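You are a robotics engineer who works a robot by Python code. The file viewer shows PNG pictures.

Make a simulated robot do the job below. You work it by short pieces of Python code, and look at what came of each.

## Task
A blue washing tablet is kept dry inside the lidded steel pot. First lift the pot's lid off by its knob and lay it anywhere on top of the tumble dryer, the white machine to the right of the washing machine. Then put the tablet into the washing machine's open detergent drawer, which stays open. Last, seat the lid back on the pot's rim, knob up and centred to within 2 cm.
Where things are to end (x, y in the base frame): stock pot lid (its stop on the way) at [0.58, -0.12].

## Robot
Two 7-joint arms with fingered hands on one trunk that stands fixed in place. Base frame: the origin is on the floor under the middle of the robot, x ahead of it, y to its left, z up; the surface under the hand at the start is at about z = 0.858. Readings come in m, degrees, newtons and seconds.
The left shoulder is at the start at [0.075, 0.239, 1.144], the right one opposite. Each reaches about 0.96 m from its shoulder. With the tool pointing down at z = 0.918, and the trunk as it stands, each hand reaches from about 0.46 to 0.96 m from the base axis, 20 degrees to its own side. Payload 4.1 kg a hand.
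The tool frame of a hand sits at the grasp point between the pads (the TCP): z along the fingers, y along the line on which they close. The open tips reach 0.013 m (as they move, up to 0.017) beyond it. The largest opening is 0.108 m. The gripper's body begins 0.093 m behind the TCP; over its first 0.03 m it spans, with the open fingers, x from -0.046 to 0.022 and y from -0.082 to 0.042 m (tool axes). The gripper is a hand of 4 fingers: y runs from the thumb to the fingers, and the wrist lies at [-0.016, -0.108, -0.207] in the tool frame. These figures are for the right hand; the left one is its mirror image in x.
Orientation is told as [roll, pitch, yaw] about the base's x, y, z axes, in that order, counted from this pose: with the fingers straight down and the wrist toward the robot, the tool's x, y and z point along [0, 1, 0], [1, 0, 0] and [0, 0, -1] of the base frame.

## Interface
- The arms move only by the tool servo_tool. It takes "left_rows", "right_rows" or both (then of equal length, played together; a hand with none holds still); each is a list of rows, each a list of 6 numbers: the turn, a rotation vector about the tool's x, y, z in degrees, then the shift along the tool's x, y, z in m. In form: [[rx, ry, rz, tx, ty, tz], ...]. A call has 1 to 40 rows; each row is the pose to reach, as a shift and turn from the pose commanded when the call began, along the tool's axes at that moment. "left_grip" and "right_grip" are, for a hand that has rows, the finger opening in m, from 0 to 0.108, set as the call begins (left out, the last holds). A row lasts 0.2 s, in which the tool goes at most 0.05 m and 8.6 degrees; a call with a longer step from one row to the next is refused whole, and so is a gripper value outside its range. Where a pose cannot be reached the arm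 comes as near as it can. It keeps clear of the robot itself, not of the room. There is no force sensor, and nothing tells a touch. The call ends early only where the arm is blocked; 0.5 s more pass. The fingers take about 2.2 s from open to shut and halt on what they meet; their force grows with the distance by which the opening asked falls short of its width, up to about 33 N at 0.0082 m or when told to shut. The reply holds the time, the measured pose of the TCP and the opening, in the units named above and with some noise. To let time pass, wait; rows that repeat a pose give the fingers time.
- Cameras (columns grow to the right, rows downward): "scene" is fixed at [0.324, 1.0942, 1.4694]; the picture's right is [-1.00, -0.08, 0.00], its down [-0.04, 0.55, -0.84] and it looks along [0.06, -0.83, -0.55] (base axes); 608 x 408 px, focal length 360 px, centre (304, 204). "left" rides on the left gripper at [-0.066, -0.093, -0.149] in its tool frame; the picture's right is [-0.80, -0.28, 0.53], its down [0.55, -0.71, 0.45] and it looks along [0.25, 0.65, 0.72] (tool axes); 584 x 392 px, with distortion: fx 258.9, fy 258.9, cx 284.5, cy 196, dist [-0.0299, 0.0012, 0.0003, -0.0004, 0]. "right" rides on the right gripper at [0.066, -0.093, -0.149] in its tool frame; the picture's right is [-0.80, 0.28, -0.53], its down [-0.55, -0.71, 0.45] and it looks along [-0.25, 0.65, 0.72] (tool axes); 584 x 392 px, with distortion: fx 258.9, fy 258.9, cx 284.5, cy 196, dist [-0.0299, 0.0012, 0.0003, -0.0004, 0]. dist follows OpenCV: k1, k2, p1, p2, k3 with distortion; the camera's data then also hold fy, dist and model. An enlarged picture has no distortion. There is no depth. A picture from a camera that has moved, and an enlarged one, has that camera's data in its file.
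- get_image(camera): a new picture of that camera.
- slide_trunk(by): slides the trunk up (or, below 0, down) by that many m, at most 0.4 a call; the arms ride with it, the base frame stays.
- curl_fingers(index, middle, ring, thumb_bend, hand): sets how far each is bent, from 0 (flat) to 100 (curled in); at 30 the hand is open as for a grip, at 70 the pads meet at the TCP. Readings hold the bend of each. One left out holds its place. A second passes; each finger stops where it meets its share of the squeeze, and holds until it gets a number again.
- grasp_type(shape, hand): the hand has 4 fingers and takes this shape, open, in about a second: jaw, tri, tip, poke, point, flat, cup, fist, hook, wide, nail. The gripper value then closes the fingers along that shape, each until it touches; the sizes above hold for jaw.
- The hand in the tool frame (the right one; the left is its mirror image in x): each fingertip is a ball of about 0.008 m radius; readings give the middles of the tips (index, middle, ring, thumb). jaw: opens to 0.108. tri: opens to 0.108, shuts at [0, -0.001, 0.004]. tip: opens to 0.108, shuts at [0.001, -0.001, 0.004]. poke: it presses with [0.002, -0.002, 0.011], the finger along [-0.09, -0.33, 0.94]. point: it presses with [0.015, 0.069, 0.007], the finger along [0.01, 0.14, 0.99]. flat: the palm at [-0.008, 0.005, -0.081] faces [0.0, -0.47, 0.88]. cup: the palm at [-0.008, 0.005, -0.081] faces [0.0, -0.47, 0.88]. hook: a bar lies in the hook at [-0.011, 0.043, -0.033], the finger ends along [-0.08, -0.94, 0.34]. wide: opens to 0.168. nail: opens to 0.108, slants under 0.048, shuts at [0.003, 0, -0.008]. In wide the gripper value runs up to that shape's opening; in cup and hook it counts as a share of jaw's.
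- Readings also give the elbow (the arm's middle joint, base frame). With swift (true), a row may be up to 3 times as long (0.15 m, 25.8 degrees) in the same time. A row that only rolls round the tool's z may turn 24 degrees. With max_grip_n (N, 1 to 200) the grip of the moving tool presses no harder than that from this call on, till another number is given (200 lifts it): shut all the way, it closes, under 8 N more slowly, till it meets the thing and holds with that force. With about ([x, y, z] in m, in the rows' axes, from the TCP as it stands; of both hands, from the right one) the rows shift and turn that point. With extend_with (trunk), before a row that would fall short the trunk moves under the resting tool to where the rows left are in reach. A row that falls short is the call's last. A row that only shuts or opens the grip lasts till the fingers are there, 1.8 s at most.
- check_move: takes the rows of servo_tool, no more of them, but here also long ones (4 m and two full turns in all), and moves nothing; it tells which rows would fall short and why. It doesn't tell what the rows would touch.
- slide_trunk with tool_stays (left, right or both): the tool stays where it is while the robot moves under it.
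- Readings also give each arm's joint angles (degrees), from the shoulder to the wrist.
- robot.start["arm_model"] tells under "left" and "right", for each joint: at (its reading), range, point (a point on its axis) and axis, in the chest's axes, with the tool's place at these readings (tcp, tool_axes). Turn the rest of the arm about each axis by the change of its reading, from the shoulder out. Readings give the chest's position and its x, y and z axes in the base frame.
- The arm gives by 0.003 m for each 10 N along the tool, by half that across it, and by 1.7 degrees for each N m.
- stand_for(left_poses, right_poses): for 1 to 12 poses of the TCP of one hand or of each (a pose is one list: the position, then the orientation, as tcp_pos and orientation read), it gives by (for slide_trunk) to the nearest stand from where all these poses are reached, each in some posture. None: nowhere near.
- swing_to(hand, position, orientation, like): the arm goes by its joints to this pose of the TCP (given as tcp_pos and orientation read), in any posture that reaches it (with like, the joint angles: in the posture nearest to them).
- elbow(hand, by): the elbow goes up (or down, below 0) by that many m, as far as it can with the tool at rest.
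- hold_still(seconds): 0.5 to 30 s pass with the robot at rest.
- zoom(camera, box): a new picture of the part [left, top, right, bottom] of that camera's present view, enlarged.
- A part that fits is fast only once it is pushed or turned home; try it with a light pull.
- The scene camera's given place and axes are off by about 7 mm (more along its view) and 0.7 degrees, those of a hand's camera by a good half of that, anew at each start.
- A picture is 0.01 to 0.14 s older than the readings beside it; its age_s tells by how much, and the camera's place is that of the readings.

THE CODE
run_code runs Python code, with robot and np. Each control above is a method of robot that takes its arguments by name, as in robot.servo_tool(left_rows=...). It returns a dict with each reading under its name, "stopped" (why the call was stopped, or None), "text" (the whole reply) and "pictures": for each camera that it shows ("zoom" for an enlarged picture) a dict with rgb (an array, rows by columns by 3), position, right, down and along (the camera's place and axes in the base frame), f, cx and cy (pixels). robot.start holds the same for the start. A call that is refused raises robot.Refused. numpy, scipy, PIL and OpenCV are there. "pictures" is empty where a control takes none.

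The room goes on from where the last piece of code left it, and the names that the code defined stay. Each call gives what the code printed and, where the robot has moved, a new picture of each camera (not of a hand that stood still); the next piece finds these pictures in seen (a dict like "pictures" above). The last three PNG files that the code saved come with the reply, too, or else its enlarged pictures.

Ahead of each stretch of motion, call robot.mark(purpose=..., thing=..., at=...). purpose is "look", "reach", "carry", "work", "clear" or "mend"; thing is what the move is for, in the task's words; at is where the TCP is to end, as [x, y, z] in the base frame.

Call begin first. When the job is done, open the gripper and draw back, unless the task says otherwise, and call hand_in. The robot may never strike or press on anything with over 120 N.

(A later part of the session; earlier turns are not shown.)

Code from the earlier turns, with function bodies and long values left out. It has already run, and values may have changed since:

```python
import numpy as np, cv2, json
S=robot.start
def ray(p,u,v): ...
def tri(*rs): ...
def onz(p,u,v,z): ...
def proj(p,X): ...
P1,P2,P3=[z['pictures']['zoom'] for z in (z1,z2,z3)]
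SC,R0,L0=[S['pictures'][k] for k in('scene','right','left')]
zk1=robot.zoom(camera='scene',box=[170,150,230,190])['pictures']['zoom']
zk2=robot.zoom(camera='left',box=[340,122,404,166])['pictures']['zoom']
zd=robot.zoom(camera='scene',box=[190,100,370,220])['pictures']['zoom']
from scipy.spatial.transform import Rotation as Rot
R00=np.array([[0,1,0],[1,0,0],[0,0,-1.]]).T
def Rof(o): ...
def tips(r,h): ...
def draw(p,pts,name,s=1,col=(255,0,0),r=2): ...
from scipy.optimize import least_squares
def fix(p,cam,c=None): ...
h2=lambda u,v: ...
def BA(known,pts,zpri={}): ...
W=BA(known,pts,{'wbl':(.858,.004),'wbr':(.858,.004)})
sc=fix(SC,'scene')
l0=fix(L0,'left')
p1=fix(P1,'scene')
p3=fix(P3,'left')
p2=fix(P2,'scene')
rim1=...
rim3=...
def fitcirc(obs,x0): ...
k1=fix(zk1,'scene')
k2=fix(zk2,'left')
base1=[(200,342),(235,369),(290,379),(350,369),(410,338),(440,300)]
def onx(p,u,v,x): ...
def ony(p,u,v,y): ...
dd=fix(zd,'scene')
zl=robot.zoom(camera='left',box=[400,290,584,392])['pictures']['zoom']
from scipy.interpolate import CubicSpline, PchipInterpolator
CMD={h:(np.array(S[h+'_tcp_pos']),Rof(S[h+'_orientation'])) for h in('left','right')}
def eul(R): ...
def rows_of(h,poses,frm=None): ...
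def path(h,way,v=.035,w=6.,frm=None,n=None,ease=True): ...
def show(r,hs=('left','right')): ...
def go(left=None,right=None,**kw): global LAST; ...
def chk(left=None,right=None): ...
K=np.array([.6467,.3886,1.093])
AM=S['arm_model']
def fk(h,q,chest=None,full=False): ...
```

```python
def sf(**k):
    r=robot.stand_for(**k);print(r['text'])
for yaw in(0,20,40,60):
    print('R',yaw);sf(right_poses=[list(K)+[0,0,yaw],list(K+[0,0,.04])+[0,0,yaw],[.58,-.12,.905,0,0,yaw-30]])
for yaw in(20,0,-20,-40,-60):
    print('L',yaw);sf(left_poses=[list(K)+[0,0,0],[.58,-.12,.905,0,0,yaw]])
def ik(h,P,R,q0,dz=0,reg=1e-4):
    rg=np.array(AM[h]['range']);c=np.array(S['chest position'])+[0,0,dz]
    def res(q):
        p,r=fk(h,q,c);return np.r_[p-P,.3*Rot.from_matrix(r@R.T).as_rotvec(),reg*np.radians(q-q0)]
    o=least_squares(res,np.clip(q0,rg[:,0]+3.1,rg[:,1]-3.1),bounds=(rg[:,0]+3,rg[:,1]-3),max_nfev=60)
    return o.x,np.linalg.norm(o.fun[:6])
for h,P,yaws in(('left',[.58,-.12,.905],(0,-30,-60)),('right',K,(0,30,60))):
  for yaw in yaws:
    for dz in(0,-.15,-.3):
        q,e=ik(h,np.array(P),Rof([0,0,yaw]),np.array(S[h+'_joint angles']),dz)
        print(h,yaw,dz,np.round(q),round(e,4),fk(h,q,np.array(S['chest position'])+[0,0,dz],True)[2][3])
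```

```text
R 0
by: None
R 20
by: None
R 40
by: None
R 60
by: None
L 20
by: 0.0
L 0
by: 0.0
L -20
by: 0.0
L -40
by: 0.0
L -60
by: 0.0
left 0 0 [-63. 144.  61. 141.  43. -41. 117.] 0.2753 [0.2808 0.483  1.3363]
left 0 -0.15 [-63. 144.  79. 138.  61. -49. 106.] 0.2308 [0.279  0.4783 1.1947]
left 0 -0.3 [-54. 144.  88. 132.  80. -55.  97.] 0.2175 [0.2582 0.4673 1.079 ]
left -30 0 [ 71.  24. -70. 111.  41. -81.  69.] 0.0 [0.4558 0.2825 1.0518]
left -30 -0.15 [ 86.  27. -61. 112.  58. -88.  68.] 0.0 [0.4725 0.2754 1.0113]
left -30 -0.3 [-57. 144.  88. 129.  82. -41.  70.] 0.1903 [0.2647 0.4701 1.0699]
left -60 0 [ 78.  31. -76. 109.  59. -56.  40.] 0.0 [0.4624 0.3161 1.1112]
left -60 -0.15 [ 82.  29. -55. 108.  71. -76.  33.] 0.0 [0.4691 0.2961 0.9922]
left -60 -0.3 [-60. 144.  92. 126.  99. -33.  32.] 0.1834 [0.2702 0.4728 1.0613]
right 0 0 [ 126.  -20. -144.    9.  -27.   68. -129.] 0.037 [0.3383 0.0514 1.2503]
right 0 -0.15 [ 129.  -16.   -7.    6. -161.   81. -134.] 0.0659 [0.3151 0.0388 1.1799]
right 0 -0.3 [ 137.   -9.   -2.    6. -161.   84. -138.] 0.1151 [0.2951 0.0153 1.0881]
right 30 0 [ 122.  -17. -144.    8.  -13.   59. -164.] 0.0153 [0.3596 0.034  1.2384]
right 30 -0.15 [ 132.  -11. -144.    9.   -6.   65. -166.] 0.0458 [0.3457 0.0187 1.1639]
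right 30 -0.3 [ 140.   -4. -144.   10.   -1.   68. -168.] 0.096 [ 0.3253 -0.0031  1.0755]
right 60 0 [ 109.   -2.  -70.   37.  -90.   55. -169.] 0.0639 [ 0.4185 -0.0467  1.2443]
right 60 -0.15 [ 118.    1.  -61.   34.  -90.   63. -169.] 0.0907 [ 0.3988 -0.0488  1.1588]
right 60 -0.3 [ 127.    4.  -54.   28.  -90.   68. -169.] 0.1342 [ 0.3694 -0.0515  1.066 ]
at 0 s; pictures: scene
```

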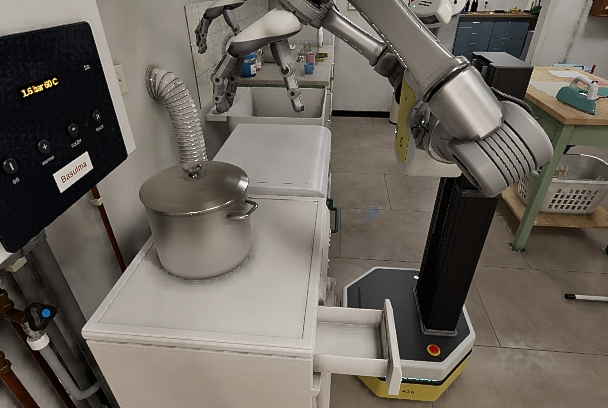

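```python
def family(h,P,R,dz=0,n=60,seed=0):
    rg=np.array(AM[h]['range']);rs=np.random.RandomState(seed);out=[]
    for i in range(n):
        q,e=ik(h,np.array(P),R,rs.uniform(rg[:,0]+5,rg[:,1]-5),dz,1e-5)
        if e<1e-3 and all(np.abs(q-o).max()>12 for o in out): out.append(q)
    out.sort(key=lambda q:q[0])
    for q in out: print(np.round(q),'elbow',fk(h,q,np.array(S['chest position'])+[0,0,dz],True)[2][3],'margin',round(min((q-rg[:,0]).min(),(rg[:,1]-q).min())))
    return out
for yaw in (0,-25):
    print(yaw);F=family('left',K+[-.02,0,.08],Rof([0,0,yaw]),n=40)
print('dryer');F=family('left',[.58,-.12,.905],Rof([0,0,-50]),n=40)
print('drawer');F=family('left',[.275,.575,.78],Rof([0,0,50]),n=40)
```

```text
0
[-49. 131.  63. 104.  97. -58.  43.] elbow [0.1986 0.5285 1.3537] margin 16
[ -38.  137.   39.   82.  -58.   51. -167.] elbow [0.2007 0.5035 1.3843] margin 5
[-28. 140.  33. 104. 110. -45.  39.] elbow [0.1854 0.4825 1.4141] margin 7
[  57.   61.   -8.  110.   64. -112.   38.] elbow [0.3408 0.5217 1.1103] margin 3
[  60.   63.   -3.   89. -119.  108. -164.] elbow [0.3344 0.5298 1.1328] margin 7
[ 62.  76. -24. 111.  76. -95.  44.] elbow [0.2883 0.5628 1.1793] margin 20
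[  64.   73.  -18.   88. -108.   97. -159.] elbow [0.3019 0.5542 1.1774] margin 13
[ 74.  85. -44. 112.  82. -83.  46.] elbow [0.2542 0.5726 1.2374] margin 32
[  82.   86.  -53.   88.  -92.   79. -156.] elbow [0.2546 0.5665 1.2604] margin 16
[ 83.  88. -56. 112.  85. -78.  47.] elbow [0.2411 0.5718 1.2639] margin 32
[  94.   88.  -70.   89.  -87.   73. -156.] elbow [0.2414 0.5633 1.2893] margin 16
[ 99.  -2.  82. 111. 117. 111. 102.] elbow [0.4562 0.1189 1.2004] margin 4
[ 108.   -2.   84.   90.  -66. -102.  -59.] elbow [0.4429 0.106  1.2555] margin 13
[ 111.   89.  -94.   89.  -81.   66. -157.] elbow [0.2275 0.5545 1.3247] margin 15
[130.   2. 118. 112.  98.  78.  93.] elbow [0.3848 0.088  1.3732] margin 25
[142.  11. 134. 112.  89.  59.  92.] elbow [0.3338 0.1235 1.4515] margin 13
[ 142.   83. -140.   89.  -65.   50. -162.] elbow [0.2067 0.5186 1.3983] margin 7
[149.  19. 143. 112.  81.  47.  93.] elbow [0.2985 0.1651 1.4918] margin 4
-25
[-40. 135.  50.  95. 126. -50.   1.] elbow [0.1982 0.511  1.377 ] margin 12
[-31. 141.  34.  93. 139. -45.  -7.] elbow [0.1963 0.4785 1.4123] margin 6
[-31. 143.  14.  82. -15.  44. 141.] elbow [0.2017 0.4758 1.4118] margin 4
[ 62.  78. -24. 104.  91. -87.  16.] elbow [0.2769 0.5688 1.1872] margin 28
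[ 69.  84. -37. 105.  96. -79.  16.] elbow [0.2553 0.5747 1.2249] margin 36
[101.  90. -86.  83. -64.  64. 168.] elbow [0.2332 0.5625 1.3009] margin 4
[110.   3.  98. 105. 108. 112.  77.] elbow [0.4461 0.1339 1.276 ] margin 3
[ 115.    6.   98.   82.  -70. -106.  -82.] elbow [0.4354 0.1397 1.3115] margin 9
[ 124.   88. -120.   84.  -53.   55.  163.] elbow [0.2185 0.5463 1.3481] margin 9
[131.  10. 122. 105.  92.  87.  72.] elbow [0.3861 0.1398 1.3997] margin 25
[139.  17. 133. 105.  84.  74.  73.] elbow [0.349  0.1688 1.4508] margin 14
[147.  27. 144. 104.  74.  60.  76.] elbow [0.3056 0.2197 1.4929] margin 3
dryer
[  40.  -19.  -20.  101.    8. -105.   -6.] elbow [0.3005 0.0742 0.8769] margin 4
[ 46.  -2. -34. 105.  26. -99.  13.] elbow [0.3569 0.1685 0.8875] margin 16
[ 53.  10. -45. 107.  37. -91.  27.] elbow [0.3993 0.2339 0.9288] margin 24
[ 65.  23. -61. 109.  47. -76.  42.] elbow [0.4427 0.2926 1.0175] margin 35
[  65.   22.  -48.   91. -125.   75. -161.] elbow [0.4458 0.2846 1.0224] margin 11
[  79.   29.  -68.   90. -113.   59. -151.] elbow [0.4664 0.3007 1.1192] margin 21
[  90.   31.  -83.   90. -106.   48. -145.] elbow [0.4695 0.2919 1.189 ] margin 27
[ 91.  33. -93. 111.  53. -48.  64.] elbow [0.4676 0.3029 1.1885] margin 33
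[ 101.   32. -106.  110.   51.  -37.   75.] elbow [0.4619 0.2799 1.2525] margin 34
[ 112.   29. -120.  109.   43.  -24.   91.] elbow [0.4476 0.2424 1.3094] margin 27
[ 123.   21. -138.   99.   -8.   -5.  153.] elbow [0.4205 0.1781 1.3594] margin 9
[ 124.   20. -138.   96.  -24.   -2.  169.] elbow [0.4188 0.1728 1.3609] margin 3
[ 138.    5. -139.  104.  159.   12.    6.] elbow [0.3504 0.0537 1.394 ] margin 5
drawer
[ -59.  137.  -32.  129.  -26.  -49. -169.] elbow [0.2162 0.5403 1.3194] margin 3
[ -58.   77.   31.  127. -144.   59.  -99.] elbow [-0.0899  0.5935  1.1401] margin 8
[ -48.   58.   34.  128. -143.   69. -120.] elbow [-0.1346  0.5509  1.0319] margin 16
[-45.  51.  15. 138.  16. -74.  71.] elbow [-0.1462  0.5178  0.979 ] margin 6
[-38.  40.  19. 138.  16. -81.  59.] elbow [-0.1379  0.475   0.9155] margin 6
[-37. 122. -44. 132. -17. -47. 167.] elbow [0.122  0.5816 1.306 ] margin 5
[ -26.   24.   51.  130. -150.   89. -161.] elbow [-0.0897  0.408   0.8345] margin 11
[-18.  14.  35. 138.  10. -95.  25.] elbow [-0.035   0.3483  0.7891] margin 6
[  -1.    2.   51.  137.    2. -101.    1.] elbow [0.0848 0.2753 0.7611] margin 7
[  16.   -4.   67.  136.   -6. -103.  -19.] elbow [0.1892 0.2382 0.7773] margin 8
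[  24.  116.  -75.  133. -159.   48.  -54.] elbow [0.0734 0.5958 1.2866] margin 5
[  29.  116. -105.  135.  -13.  -48.  149.] elbow [0.0578 0.5977 1.2802] margin 9
[  32.   -4.   82.  135.  -13. -102.  -36.] elbow [0.2764 0.2246 0.8162] margin 9
[  39.  116.  -90.  133. -159.   48.  -57.] elbow [0.0646 0.5972 1.2825] margin 5
[  44.   -2.   95.  133.  -18. -100.  -51.] elbow [0.3427 0.2273 0.8652] margin 11
[  50.  117. -126.  134.  -13.  -48.  146.] elbow [0.0445 0.5986 1.2734] margin 10
[ 58.   5. 109. 132. -24. -96. -68.] elbow [0.4049 0.2472 0.937 ] margin 12
[  92.  123. -138.  130. -156.   49.  -72.] elbow [0.0079 0.5979 1.25  ] margin 8
[136.  97. 139. 128. -22. -49. 168.] elbow [0.1327 0.5874 1.3061] margin 4
[161. 103. 119. 128. -17. -48. 158.] elbow [0.091  0.5945 1.2939] margin 9
at 0 s; pictures: none, as the robot has not moved
```

```python
PRE=K+[-.015,0.005,.075];YK=-25
qa=np.array(S['left_joint angles']);qb,e=ik('left',PRE,Rof([0,0,YK]),np.array([66,80,-30,105,94,-82,16.]));print(qb,e)
for t in np.linspace(0,1,9):
    P,R,J=fk('left',qa+t*(qb-qa),full=True);print(np.round(t,2),P,np.round(eul(R)),J[3],J[5])
```

```text
[ 65.1242  81.0764 -30.3562 103.5675  93.1221 -82.0366  15.0267] 1.4753803294780887e-08
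0.0 [0.4469 0.4989 1.2821] [ 0. -0. -0.] [0.0998 0.605  1.2579] [0.3381 0.515  1.4888]
0.12 [0.4654 0.5047 1.2644] [-2. -0. -2.] [0.1117 0.6089 1.2412] [0.3562 0.5306 1.4699]
0.25 [0.4865 0.5048 1.2463] [-3. -1. -4.] [0.1273 0.6109 1.2264] [0.378  0.5401 1.4508]
0.38 [0.5098 0.4989 1.2288] [-4. -1. -7.] [0.1461 0.6107 1.214 ] [0.4029 0.5428 1.4324]
0.5 [0.5346 0.4871 1.2124] [ -5.  -1. -10.] [0.1676 0.6081 1.2046] [0.4301 0.5383 1.4156]
0.62 [0.56   0.4699 1.1978] [ -5.  -1. -13.] [0.1912 0.603  1.1987] [0.4586 0.5268 1.4011]
0.75 [0.5851 0.4479 1.1854] [ -4.  -1. -17.] [0.216  0.5954 1.1967] [0.4873 0.5085 1.3894]
0.88 [0.6092 0.4221 1.1755] [ -2.  -1. -21.] [0.2412 0.5853 1.1987] [0.5149 0.4839 1.3807]
1.0 [0.6317 0.3936 1.168 ] [ -0.  -0. -25.] [0.266  0.5727 1.2049] [0.5404 0.454  1.375 ]
at 0 s; pictures: none, as the robot has not moved
```

```python
robot.mark(purpose='reach',thing="stock pot lid's knob",at=list(map(float,K)))
r=robot.grasp_type(shape='tri',hand='left');print(r['left_fingertips'],r['left_bend'])
r=robot.swing_to(hand='left',position=list(map(float,PRE)),orientation=[0,0,YK],like=list(map(float,qb)))
show(r);print(r['left_fingertips'],r['chest position']);LAST=r
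CMD['left']=(PRE.copy(),Rof([0,0,YK]))
```

```text
[[-0.0099, 0.061, 0.0049], [0.0096, 0.0604, 0.0042], [0.0274, -0.008, -0.0567], [0.0073, -0.0609, 0.0025]] [30.0, 30.0, 93.0, 31.0]
t 3.8 stopped None
left [0.6307, 0.3948, 1.1671] [-0.3, 0.1, -25.0] open 0.1051 bend [30.0, 30.0, 95.0, 31.0] q [63.9, 81.1, -28.1, 104.7, 93.0, -83.0, 15.7] elbow [0.2648, 0.5721, 1.2029]
right [0.662, 0.008, 1.2815] [-0.1, 0.3, 0.0] open 0.1075 bend [30.0, 30.0, 30.0, 30.0] q [114.9, 38.5, -64.2, 65.7, -99.9, 94.4, -128.7] elbow [0.4152, -0.2913, 1.3712]
[[-0.0099, 0.061, 0.0049], [0.0095, 0.0615, 0.0041], [0.0272, -0.0087, -0.059], [0.0073, -0.0609, 0.0025]] [0.0037, 0.0016, 1.1448]
at 4 s; pictures: scene, left
```

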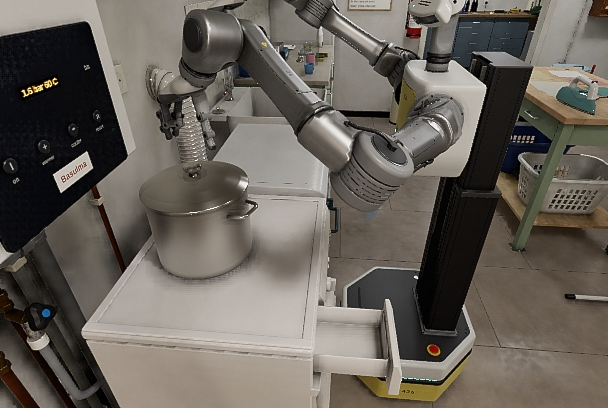

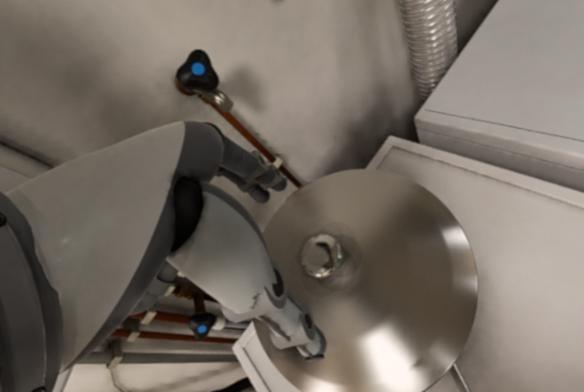

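```python
L1=seen['left'];S1=seen['scene'];r1=LAST
zk3=robot.zoom(camera='left',box=[288,232,360,282])['pictures']['zoom']
zs1=robot.zoom(camera='scene',box=[130,80,280,190])['pictures']['zoom']
c=np.array([[.6465+.02*np.cos(a),.389+.02*np.sin(a),1.095] for a in np.linspace(0,6.28,24)]+[[.6463,.3888,1.1017]])
draw(fix(zk3,'left'),c,'a.png',2)
draw(fix(zs1,'scene'),np.vstack([tips(r1,'left'),c]),'b.png',2)
rim=np.array([[.6472+.1234*np.cos(a),.3879+.1234*np.sin(a),1.05] for a in np.linspace(0,6.28,60)])
draw(fix(L1,'left'),np.vstack([rim,W['wbl'],W['wbr'],W['dbl']]),'c.png',2)
```

```text
at 4 s; pictures: a.png, b.png, c.png
```

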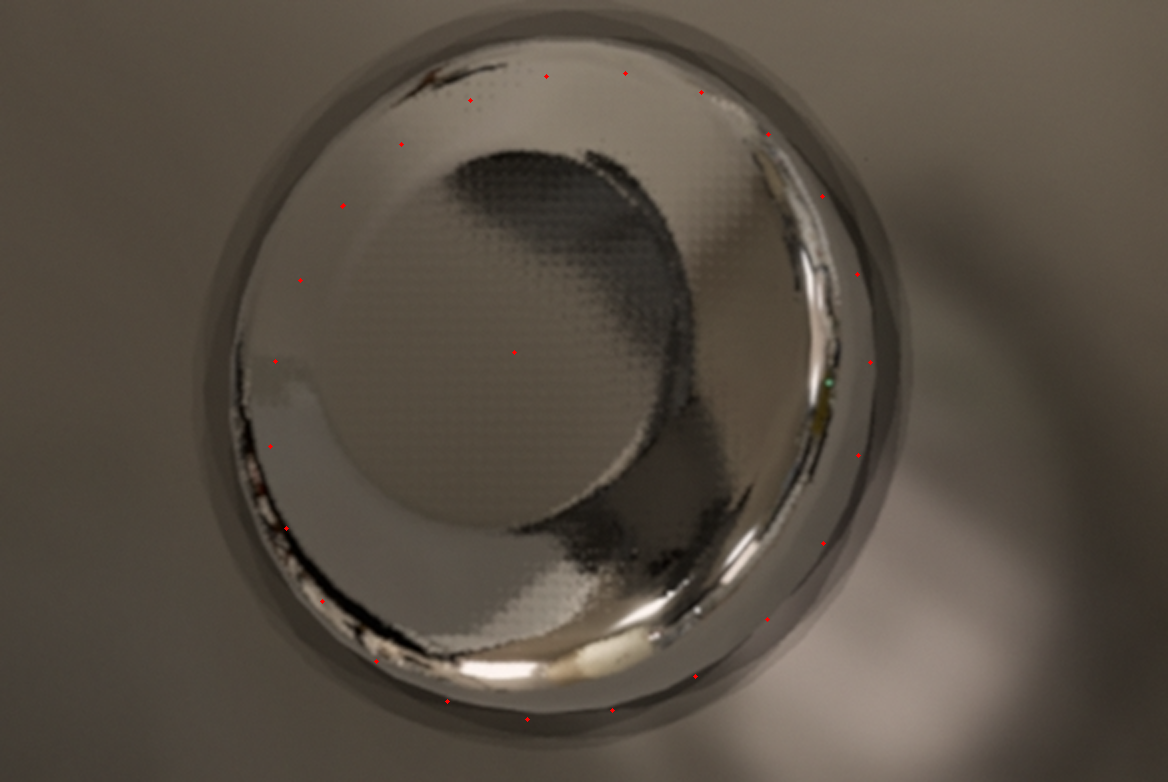

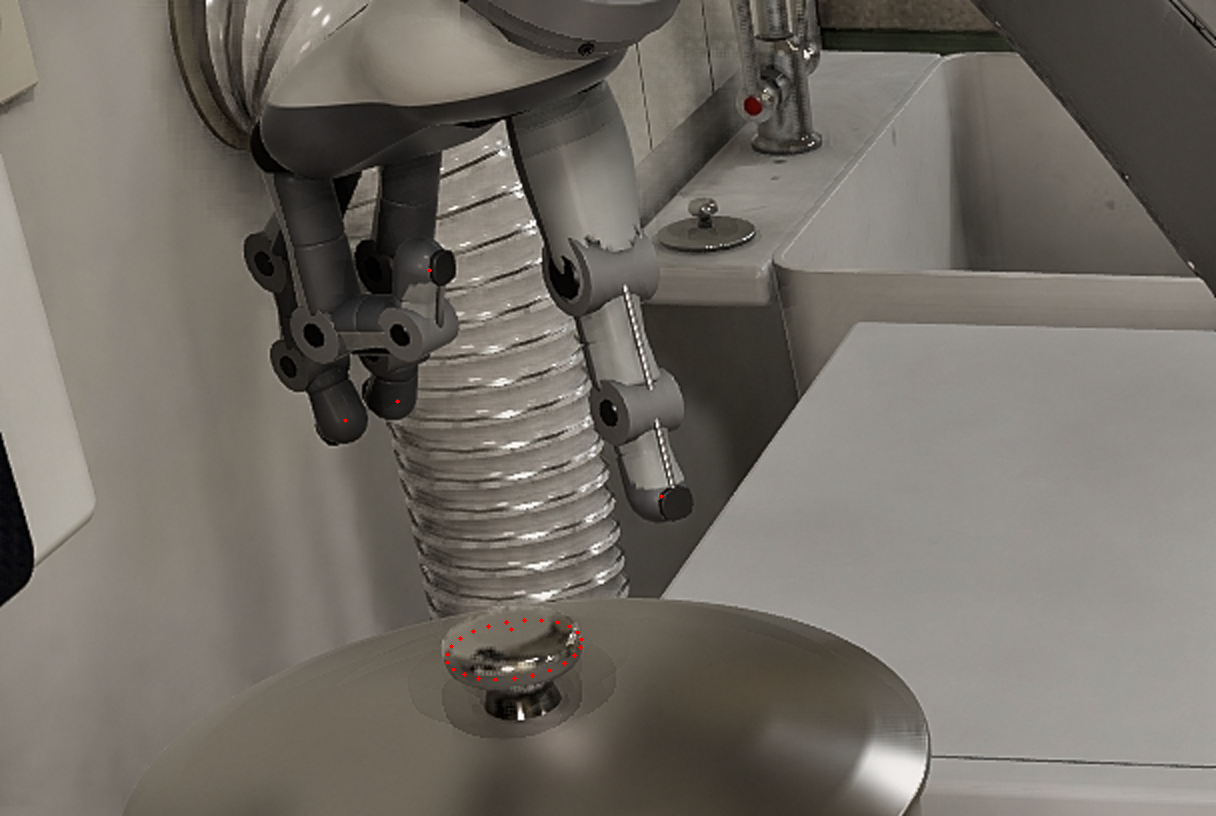

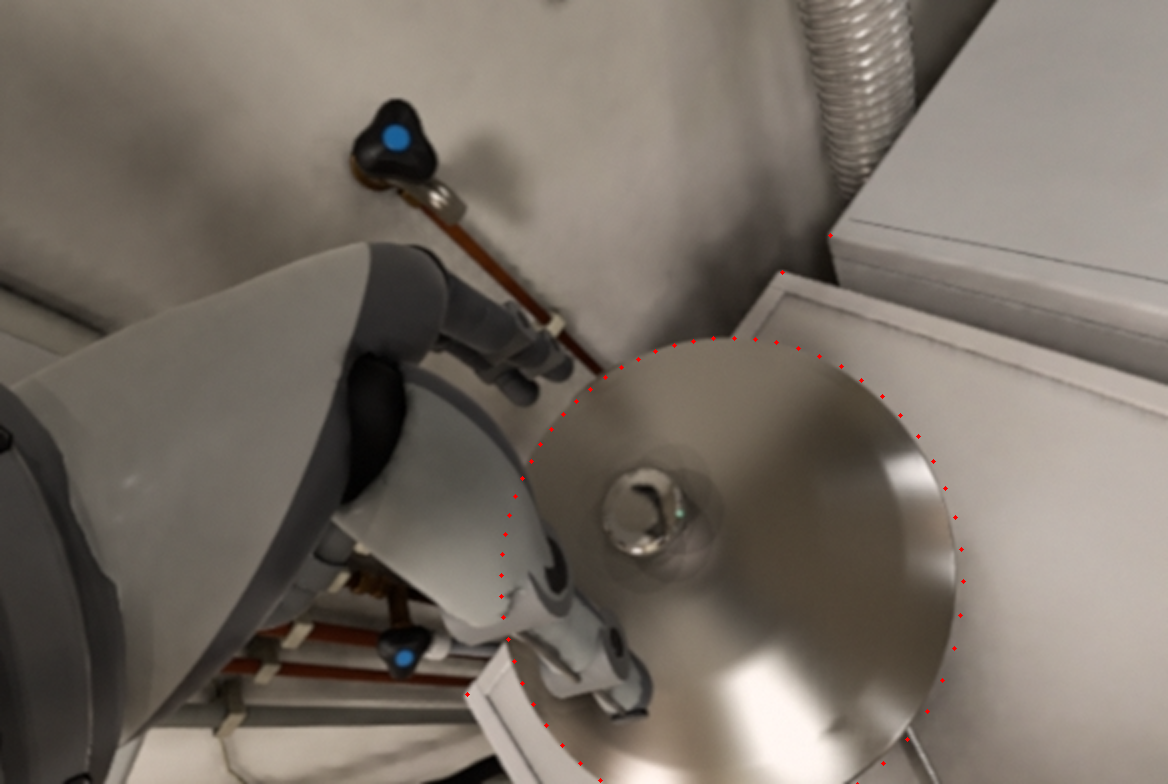

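```python
K=np.array([.647,.3893,1.092])
robot.mark(purpose='reach',thing="stock pot lid's knob",at=list(map(float,K)))
r=go(left=path('left',[(K+[-.002,.001,.035],[0,0,YK]),(K,[0,0,YK])],v=.02),left_grip=.072)
print(r['left_fingertips'])
r=go(left=[CMD['left']],left_grip=0.0,max_grip_n=28)
print(r['left_fingertips']);print(tips(r,'left'))
zs2=robot.zoom(camera='scene',box=[150,130,250,200])['pictures']['zoom']
zl2=robot.zoom(camera='left',box=[200,160,400,330])['pictures']['zoom']
```

```text
t 5.4 stopped None
left [0.6472, 0.3898, 1.0911] [-0.3, 0.1, -25.0] open 0.0734 bend [43.0, 43.0, 95.0, 43.0] q [55.6, 79.4, -29.8, 107.7, 87.3, -75.2, 16.2] elbow [0.2632, 0.5803, 1.1717]
left err [ 0.0002  0.0005 -0.0009]
[[-0.0089, 0.043, 0.005], [0.0091, 0.043, 0.0035], [0.0272, -0.0087, -0.059], [0.0047, -0.0428, 0.003]]
t 8.6 stopped None
left [0.6475, 0.3899, 1.0907] [-0.4, 0.0, -25.0] open 0.0235 bend [61.0, 63.0, 100.0, 58.0] q [55.4, 79.5, -29.7, 107.7, 87.4, -75.1, 16.2] elbow [0.2607, 0.5787, 1.1692]
left err [ 0.0005  0.0006 -0.0013]
[[-0.01, 0.0203, 0.0043], [0.0087, 0.0158, 0.0039], [0.0263, -0.0035, -0.0715], [0.0008, -0.022, 0.003]]
[[0.6617 0.3722 1.0865]
 [0.6655 0.3911 1.0867]
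 [0.6557 0.4157 1.162 ]
 [0.6279 0.3999 1.0877]]
at 9 s; pictures: scene, left, 042_zoom.png, 043_zoom.png
```

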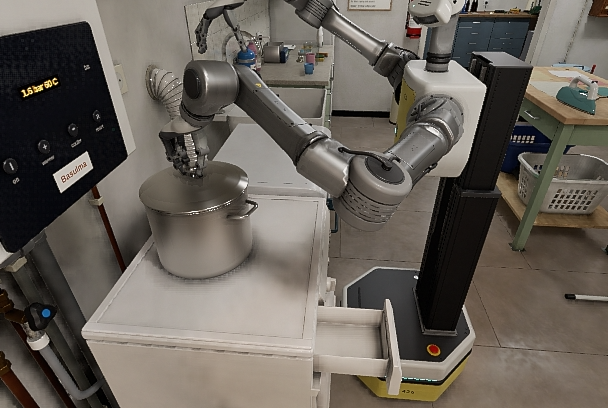

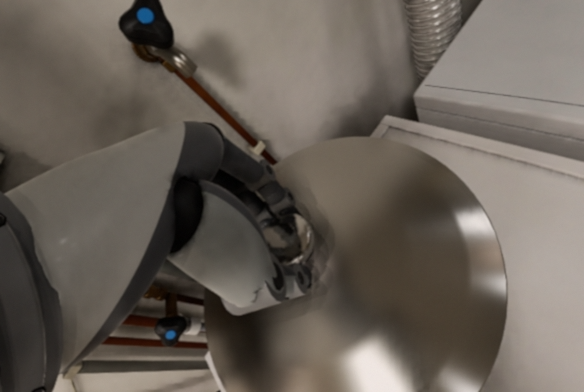

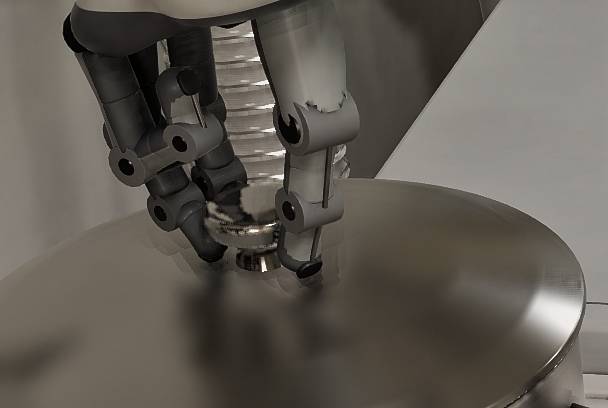

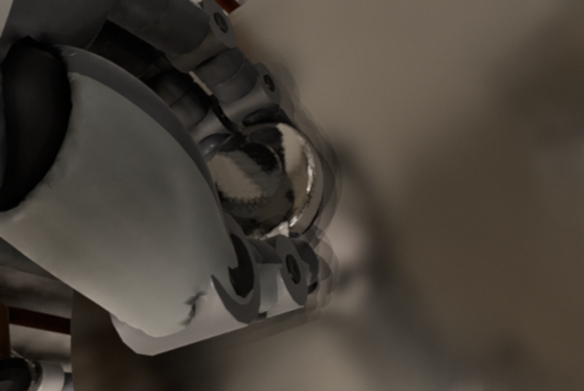

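```python
rG=LAST;LG=seen['left']
robot.mark(purpose='carry',thing='stock pot lid',at=[.58,-.12,.91])
r=go(left=path('left',[(K+[0,0,.05],[0,0,YK])],v=.018))
print(r['left_fingertips'])
zs3=robot.zoom(camera='scene',box=[125,120,275,230])['pictures']['zoom'];r3=r
draw(zs3,[[0,0,0]],'a.png',2)
```

```text
t 10.9 stopped None
left [0.6475, 0.3897, 1.1411] [-0.3, 0.1, -25.0] open 0.0232 bend [61.0, 63.0, 100.0, 58.0] q [61.8, 78.9, -29.0, 104.4, 90.1, -81.0, 15.6] elbow [0.2729, 0.571, 1.1873]
left err [ 0.0005  0.0004 -0.0009]
[[-0.0114, 0.0198, 0.0032], [0.0087, 0.0158, 0.0039], [0.0263, -0.0035, -0.0715], [0.0008, -0.022, 0.003]]
at 11 s; pictures: scene, left, a.png
```

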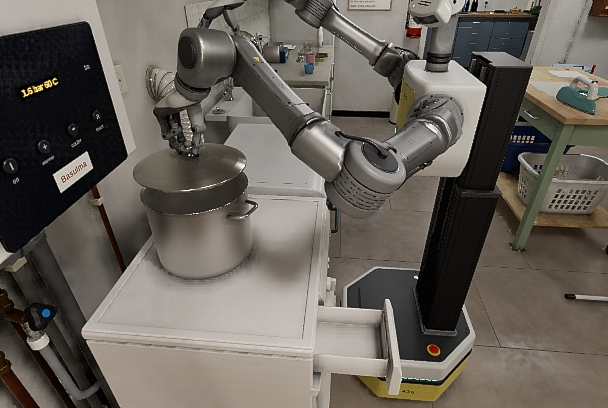

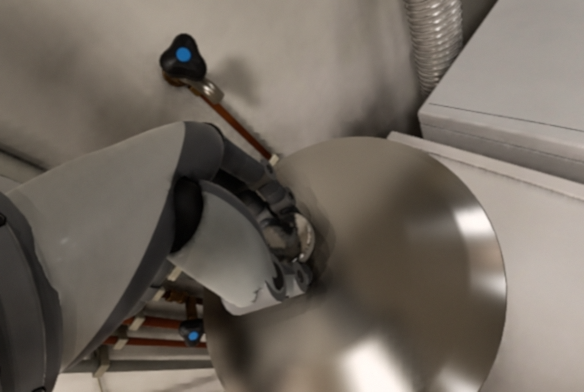

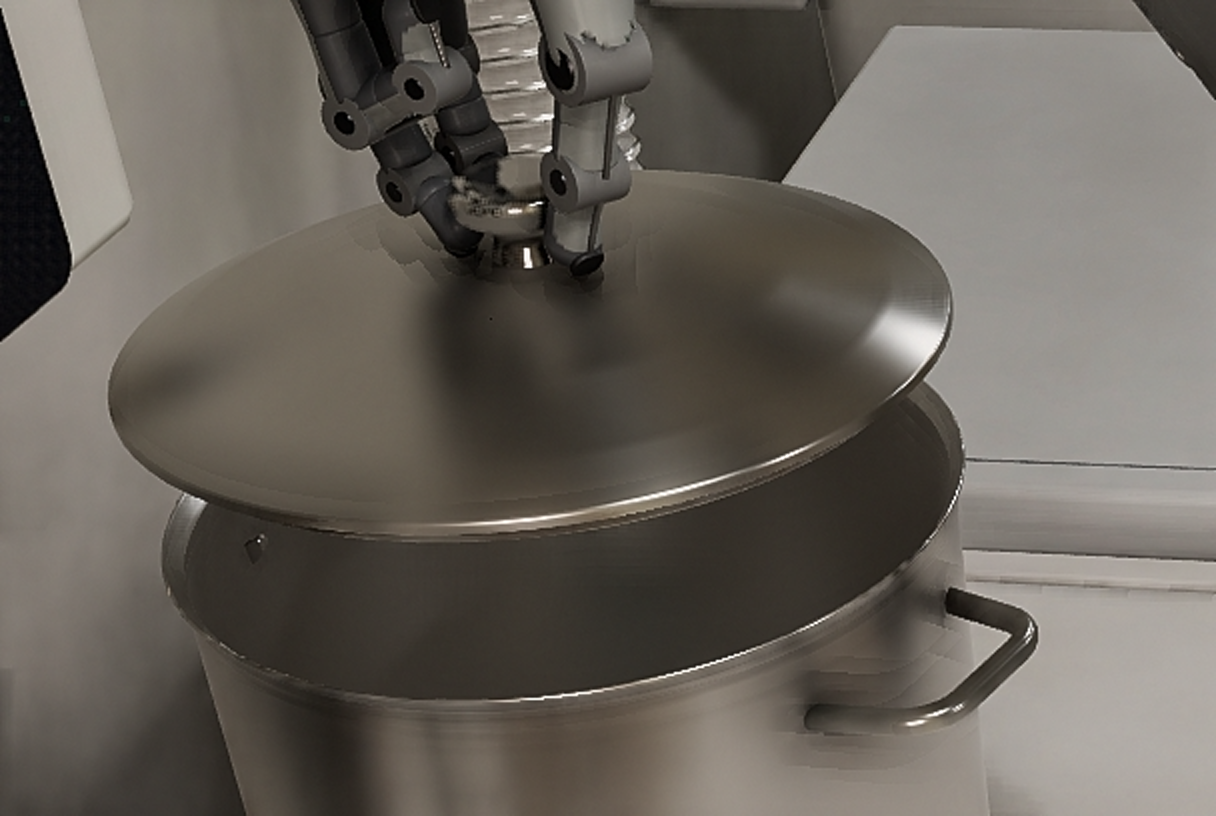

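```python
L3=seen['left']
zA=robot.zoom(camera='left',box=[400,70,490,130])['pictures']['zoom']
zB=robot.zoom(camera='right',box=[150,225,240,285])['pictures']['zoom']
print(tri(ray(fix(L1,'left'),*h2(850,219)),ray(fix(R0,'right'),*h2(374,503)),ray(l0,*h2(1003,160))))
D=np.array([.58,-.12,.905]);YD=-35
pl=path('left',[([.635,.30,1.15],[0,0,-26]),([.60,.10,1.125],[0,0,-30]),([.582,-.09,1.0],[0,0,YD]),([.58,-.12,.945],[0,0,YD])],v=.035)
pr=path('right',[([.58,-.28,1.281],[0,0,0])],v=.035)
print(len(pl),len(pr));chk(left=pl,right=pr)
```

```text
(array([0.787 , 0.0346, 0.86  ]), [0.002674789504105658, 0.0005342007600374339, 0.0021894834257008057])
19 11
every row is in reach
left fingertips at the last pose, as now bent (base frame): [[0.59, -0.14, 0.941], [0.599, -0.122, 0.941], [0.592, -0.096, 1.016], [0.563, -0.107, 0.942]]
right fingertips at the last pose, as now bent (base frame): [[0.64, -0.272, 1.277], [0.641, -0.291, 1.277], [0.641, -0.309, 1.281], [0.518, -0.288, 1.279]]
at 11 s; pictures: scene, 048_zoom.png, 049_zoom.png
```

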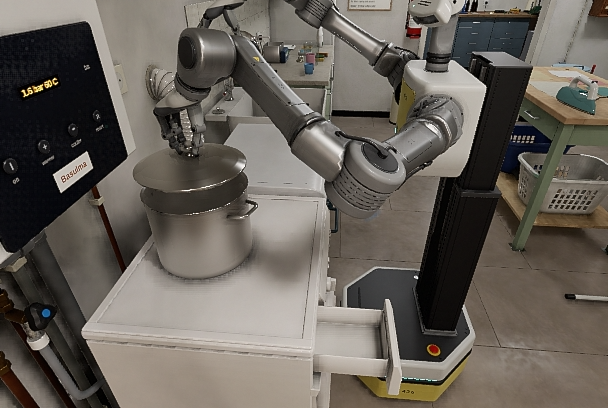

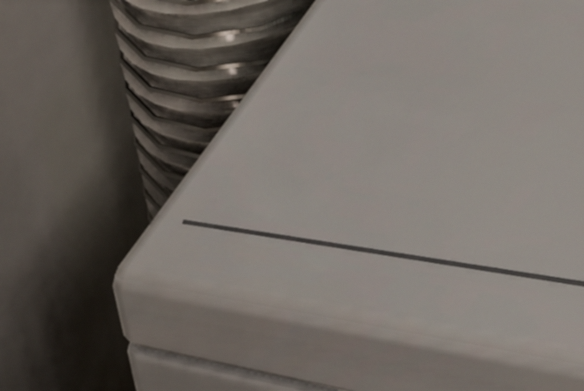

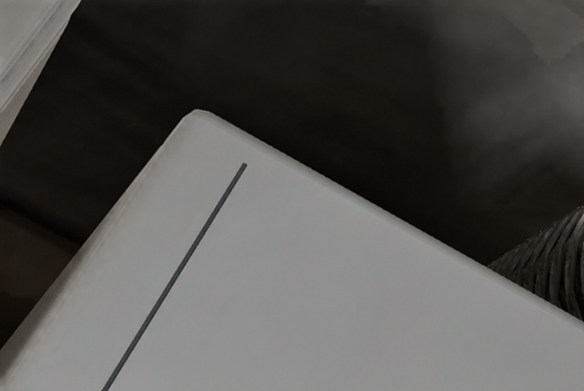

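```python
POT=np.array([.647,.3893])
def dpot(X):
    X=np.atleast_2d(X);rr=np.linalg.norm(X[:,:2]-POT,axis=1)
    d=np.hypot(np.maximum(rr-.123,0),np.maximum(X[:,2]-1.05,0))
    for H in([.5198,.4626,1.016],[.4995,.4132,1.017]): d=np.minimum(d,np.linalg.norm(X-H,axis=1))
    return d
def sim(h,poses,q,dz=0,every=2):
    q=np.array(q,float)
    for i,(P,R) in enumerate(poses):
        q,e=ik(h,P,R,q,dz,1e-2);q,e=ik(h,P,R,q,dz,1e-3)
        _,_,J=fk(h,q,np.array(S['chest position'])+[0,0,dz],True)
        seg=np.vstack([np.linspace(J[2],J[3],8),np.linspace(J[3],J[4],4),np.linspace(J[4],J[5],8)])
        if i%every==0 or i==len(poses)-1: print(i,P.round(3),np.round(q),'elb',J[3].round(3),'dpot',dpot(seg).min().round(3),'e',round(e,4))
    return q
for yd in(-35,-55):
    pl=path('left',[([.635,.30,1.15],[0,0,-27]),([.60,.10,1.125],[0,0,(-25+yd)/2]),([.582,-.09,1.0],[0,0,yd]),([.58,-.12,.905],[0,0,yd])],v=.035)
    sim('left',pl,r3['left_joint angles'])
```

```text
0 [0.646 0.377 1.144] [ 63.  78. -30. 104.  89. -81.  16.] elb [0.281 0.566 1.185] dpot 0.255 e 0.0
2 [0.638 0.318 1.15 ] [ 66.  74. -31. 110.  87. -83.  24.] elb [0.304 0.552 1.185] dpot 0.246 e 0.0
4 [0.627 0.25  1.148] [ 70.  69. -34. 115.  84. -85.  32.] elb [0.333 0.531 1.183] dpot 0.23 e 0.0
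6 [0.613 0.182 1.14 ] [ 73.  63. -38. 119.  80. -87.  41.] elb [0.365 0.502 1.18 ] dpot 0.209 e 0.0
8 [0.602 0.116 1.128] [ 76.  56. -42. 122.  76. -88.  49.] elb [0.398 0.464 1.175] dpot 0.183 e 0.0
10 [0.595 0.052 1.11 ] [ 78.  48. -46. 122.  71. -89.  54.] elb [0.427 0.42  1.167] dpot 0.153 e 0.0
12 [ 0.588 -0.013  1.074] [ 79.  40. -52. 120.  64. -88.  58.] elb [0.449 0.37  1.148] dpot 0.124 e 0.0
14 [ 0.584 -0.068  1.029] [ 78.  33. -57. 117.  57. -86.  60.] elb [0.461 0.327 1.121] dpot 0.102 e 0.0
16 [ 0.581 -0.101  0.978] [ 75.  28. -63. 115.  50. -84.  62.] elb [0.462 0.301 1.09 ] dpot 0.091 e 0.0
18 [ 0.58  -0.118  0.918] [ 71.  25. -68. 112.  43. -80.  63.] elb [0.455 0.289 1.053] dpot 0.093 e 0.0
19 [ 0.58  -0.12   0.905] [ 70.  24. -68. 111.  42. -79.  63.] elb [0.453 0.287 1.045] dpot 0.096 e 0.0
0 [0.646 0.377 1.144] [ 63.  78. -30. 104.  89. -81.  17.] elb [0.281 0.566 1.185] dpot 0.255 e 0.0
2 [0.638 0.318 1.15 ] [ 66.  74. -32. 110.  87. -83.  24.] elb [0.304 0.552 1.185] dpot 0.246 e 0.0
4 [0.627 0.25  1.148] [ 70.  69. -34. 115.  85. -85.  31.] elb [0.333 0.531 1.183] dpot 0.23 e 0.0
6 [0.613 0.182 1.14 ] [ 72.  63. -37. 118.  83. -85.  35.] elb [0.364 0.503 1.178] dpot 0.208 e 0.0
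8 [0.602 0.116 1.128] [ 75.  56. -40. 120.  80. -85.  38.] elb [0.395 0.468 1.171] dpot 0.182 e 0.0
10 [0.595 0.052 1.11 ] [ 77.  49. -44. 120.  77. -84.  40.] elb [0.423 0.427 1.16 ] dpot 0.152 e 0.0
12 [ 0.588 -0.013  1.074] [ 77.  41. -48. 118.  72. -81.  39.] elb [0.445 0.381 1.14 ] dpot 0.12 e 0.0
14 [ 0.584 -0.068  1.029] [ 75.  34. -53. 115.  66. -78.  37.] elb [0.456 0.34  1.113] dpot 0.097 e 0.0
16 [ 0.581 -0.101  0.978] [ 73.  29. -58. 112.  60. -75.  38.] elb [0.457 0.315 1.081] dpot 0.086 e 0.0
18 [ 0.58  -0.118  0.918] [ 68.  26. -63. 110.  53. -72.  38.] elb [0.45  0.303 1.044] dpot 0.092 e 0.0
19 [ 0.58  -0.12   0.905] [ 67.  26. -63. 109.  52. -71.  38.] elb [0.448 0.302 1.036] dpot 0.095 e 0.0
at 11 s; pictures: none, as the robot has not moved
```

```python
for dz in(.12,.2):
    print('dz',dz)
    q=np.array(r3['left_joint angles'])
    for d in np.linspace(0,dz,6): q,e=ik('left',*CMD['left'],q,d,1e-3)
    pl=path('left',[([.635,.30,1.15],[0,0,-27]),([.60,.10,1.125],[0,0,-30]),([.582,-.09,1.0],[0,0,-35]),([.58,-.12,.905],[0,0,-35])],v=.035)
    qd=sim('left',pl,q,dz,every=3)
    print('into pot, drawer')
    pl=path('left',[([.647,.389,1.1],[0,20,-25]),([.647,.389,.875],[0,20,-25]),([.647,.389,1.1],[0,20,-25]),([.4,.53,1.05],[0,10,20]),([.275,.575,.78],[0,10,40])],v=.035)
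    sim('left',pl,q,dz,every=4)
```

```text
dz 0.12
0 [0.646 0.377 1.144] [ 49.  77. -32. 111.  81. -69.  18.] elb [0.256 0.581 1.256] dpot 0.283 e 0.0
3 [0.633 0.285 1.15 ] [ 54.  71. -35. 119.  75. -74.  30.] elb [0.295 0.558 1.244] dpot 0.271 e 0.0
6 [0.613 0.182 1.14 ] [ 59.  61. -41. 125.  66. -79.  42.] elb [0.348 0.515 1.224] dpot 0.238 e 0.0
9 [0.598 0.085 1.121] [ 63.  50. -48. 126.  58. -84.  52.] elb [0.398 0.452 1.203] dpot 0.199 e 0.0
12 [ 0.588 -0.013  1.074] [ 65.  36. -57. 121.  48. -84.  56.] elb [0.431 0.374 1.17 ] dpot 0.152 e 0.0
15 [ 0.582 -0.087  1.005] [ 63.  26. -65. 113.  39. -80.  58.] elb [0.435 0.313 1.129] dpot 0.129 e 0.0
18 [ 0.58  -0.118  0.918] [ 58.  20. -71. 104.  30. -73.  58.] elb [0.417 0.285 1.082] dpot 0.133 e 0.0
19 [ 0.58  -0.12   0.905] [ 57.  20. -72. 103.  28. -72.  58.] elb [0.414 0.283 1.076] dpot 0.136 e 0.0
into pot, drawer
0 [0.647 0.389 1.14 ] [ 50.  77. -33. 108.  82. -72.  16.] elb [0.262 0.578 1.258] dpot 0.283 e 0.0
4 [0.647 0.389 1.085] [ 57.  69. -42.  98.  82. -86.  14.] elb [0.315 0.545 1.244] dpot 0.24 e 0.0
8 [0.647 0.389 0.917] [ 45.  62. -48.  94.  71. -71.  12.] elb [0.304 0.535 1.165] dpot 0.098 e 0.0
12 [0.647 0.389 0.924] [ 46.  62. -48.  94.  71. -72.  12.] elb [0.304 0.536 1.168] dpot 0.105 e 0.0
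16 [0.647 0.389 1.094] [ 58.  69. -42.  98.  83. -86.  14.] elb [0.316 0.544 1.248] dpot 0.246 e 0.0
20 [0.578 0.431 1.091] [ 46.  83. -37. 113.  82. -78.  29.] elb [0.227 0.594 1.273] dpot 0.268 e 0.0
24 [0.43  0.516 1.061] [ 26. 122. -51. 135.  69. -38.  65.] elb [0.064 0.576 1.448] dpot 0.302 e 0.0
28 [0.35  0.551 1.   ] [ 30. 126. -80. 138.  35. -29.  96.] elb [0.036 0.568 1.459] dpot 0.321 e 0.0
32 [0.293 0.572 0.867] [  31.  113. -103.  126.   -6.  -31.  135.] elb [0.071 0.605 1.382] dpot 0.31 e 0.0
35 [0.275 0.575 0.78 ] [  25.  101. -104.  116.  -18.  -34.  149.] elb [0.101 0.619 1.311] dpot 0.317 e 0.0
dz 0.2
0 [0.646 0.377 1.144] [ 41.  75. -34. 111.  74. -62.  18.] elb [0.247 0.582 1.299] dpot 0.293 e 0.0
3 [0.633 0.285 1.15 ] [ 45.  68. -38. 119.  66. -68.  30.] elb [0.283 0.559 1.28 ] dpot 0.285 e 0.0
6 [0.613 0.182 1.14 ] [ 50.  58. -44. 125.  56. -75.  41.] elb [0.332 0.514 1.25 ] dpot 0.255 e 0.0
9 [0.598 0.085 1.121] [ 54.  46. -51. 125.  47. -81.  49.] elb [0.378 0.449 1.22 ] dpot 0.216 e 0.0
12 [ 0.588 -0.013  1.074] [ 55.  33. -59. 118.  38. -81.  53.] elb [0.405 0.371 1.185] dpot 0.179 e 0.0
15 [ 0.582 -0.087  1.005] [ 54.  23. -67. 108.  29. -76.  54.] elb [0.404 0.308 1.147] dpot 0.165 e 0.0
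18 [ 0.58  -0.118  0.918] [ 49.  17. -72.  96.  22. -67.  54.] elb [0.382 0.276 1.109] dpot 0.176 e 0.0
19 [ 0.58  -0.12   0.905] [ 49.  16. -73.  94.  21. -66.  54.] elb [0.378 0.273 1.104] dpot 0.179 e 0.0
into pot, drawer
0 [0.647 0.389 1.14 ] [ 42.  75. -35. 109.  76. -64.  16.] elb [0.252 0.579 1.302] dpot 0.294 e 0.0
4 [0.647 0.389 1.085] [ 51.  66. -45.  98.  77. -79.  13.] elb [0.308 0.544 1.286] dpot 0.255 e 0.0
8 [0.647 0.389 0.917] [ 41.  57. -51.  88.  66. -65.   9.] elb [0.303 0.518 1.205] dpot 0.098 e 0.0
12 [0.647 0.389 0.924] [ 42.  57. -50.  88.  66. -65.  10.] elb [0.303 0.52  1.208] dpot 0.105 e 0.0
16 [0.647 0.389 1.094] [ 51.  66. -44.  98.  77. -80.  13.] elb [0.308 0.544 1.291] dpot 0.262 e 0.0
20 [0.578 0.431 1.091] [ 39.  80. -39. 113.  74. -72.  30.] elb [0.224 0.594 1.314] dpot 0.27 e 0.0
24 [0.43  0.516 1.061] [  9. 114. -46. 132.  49. -36.  77.] elb [0.091 0.598 1.479] dpot 0.302 e 0.0
28 [0.35  0.551 1.   ] [  9. 116. -68. 130.  13. -29. 115.] elb [0.079 0.595 1.489] dpot 0.321 e 0.0
32 [0.293 0.572 0.867] [  1. 100. -74. 117.  -9. -34. 136.] elb [0.079 0.621 1.381] dpot 0.31 e 0.0
35 [0.275 0.575 0.78 ] [ -2.  88. -74. 105. -13. -35. 139.] elb [0.071 0.621 1.299] dpot 0.317 e 0.0
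at 11 s; pictures: none, as the robot has not moved
```

```python
robot.mark(purpose='carry',thing='stock pot lid',at=[.58,-.12,.91])
r=robot.slide_trunk(by=.17,tool_stays='both');show(r);print(r['chest position']);LAST=r
DZ=r['chest position'][2]-S['chest position'][2]
for h in('left','right'):
    print(h,np.array(r[h+'_tcp_pos'])-CMD[h][0])
YD=-35
pl=path('left',[([.635,.30,1.145],[0,0,-27]),([.60,.10,1.12],[0,0,-30]),([.582,-.09,1.0],[0,0,YD]),([.58,-.12,.935],[0,0,YD])],v=.035)
pr=path('right',[([.60,-.26,1.30],[0,0,0])],v=.035)
c=chk(left=pl,right=pr)
if r['stopped'] is None and 'every row is in reach' in c['text']:
    r=go(left=pl,right=pr);print(r['left_fingertips'])
```

```text
t 14.1 stopped None
left [0.6466, 0.3882, 1.1399] [-0.1, 0.1, -25.0] open 0.0226 bend [60.0, 63.0, 100.0, 58.0] q [43.2, 78.4, -33.9, 111.8, 77.9, -62.5, 17.6] elbow [0.2424, 0.5864, 1.2953]
right [0.6621, 0.009, 1.2792] [-0.1, 0.3, 0.0] open 0.1075 bend [30.0, 30.0, 30.0, 30.0] q [101.8, 40.3, -68.9, 84.3, -107.6, 85.5, -114.2] elbow [0.4447, -0.3242, 1.4552]
[0.0057, 0.0022, 1.313]
left [-0.0004 -0.0011 -0.0021]
right [-0.0003  0.0012 -0.0022]
every row is in reach
left fingertips at the last pose, as now bent (base frame): [[0.59, -0.14, 0.931], [0.599, -0.122, 0.931], [0.592, -0.096, 1.006], [0.562, -0.107, 0.933]]
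right fingertips at the last pose, as now bent (base frame): [[0.66, -0.252, 1.296], [0.661, -0.271, 1.296], [0.661, -0.289, 1.3], [0.538, -0.268, 1.298]]
t 19.2 stopped None
left [0.5799, -0.1212, 0.9358] [-0.2, 0.0, -35.1] open 0.0226 bend [61.0, 63.0, 100.0, 58.0] q [53.6, 18.7, -71.4, 102.1, 25.6, -71.9, 56.8] elbow [0.4055, 0.2807, 1.1079]
right [0.5971, -0.2617, 1.2994] [0.1, -0.1, 0.0] open 0.1075 bend [30.0, 30.0, 30.0, 30.0] q [90.2, 79.7, -62.1, 105.5, -97.2, 79.3, -131.6] elbow [0.2903, -0.5384, 1.4454]
left err [-0.0001 -0.0012  0.0008]
right err [-0.0029 -0.0017 -0.0006]
[[-0.0114, 0.0198, 0.0032], [0.0087, 0.0158, 0.0039], [0.0263, -0.0035, -0.0715], [0.0003, -0.0224, 0.0024]]
at 19 s; pictures: scene, right, left
```

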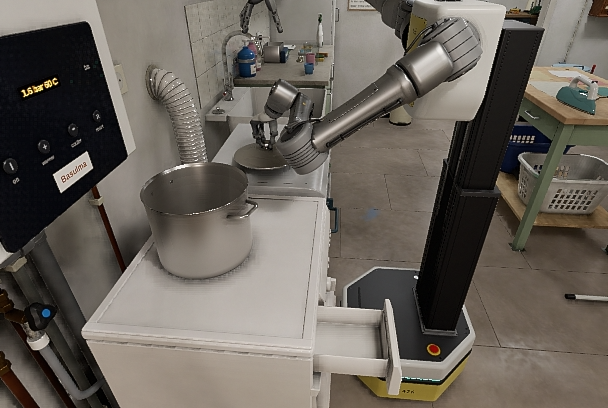

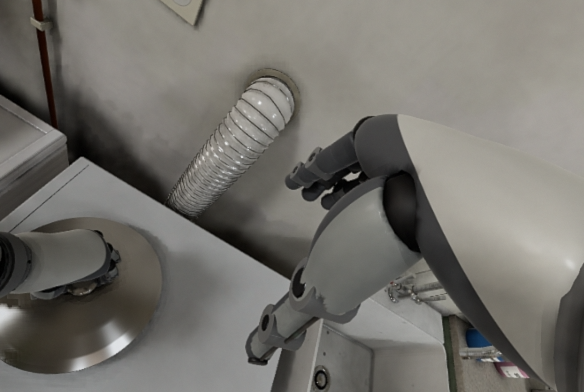

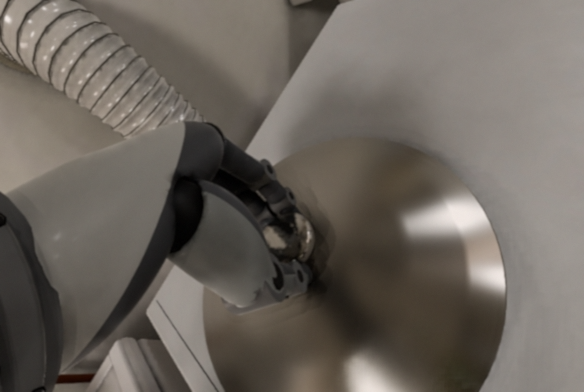

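```python
r4=LAST
zC=robot.zoom(camera='left',box=[125,270,215,330])['pictures']['zoom']
zD=robot.zoom(camera='right',box=[40,135,130,195])['pictures']['zoom']
zE=robot.zoom(camera='scene',box=[215,110,315,180])['pictures']['zoom']
```

```text
at 19 s; pictures: 056_zoom.png, 057_zoom.png, 058_zoom.png
```

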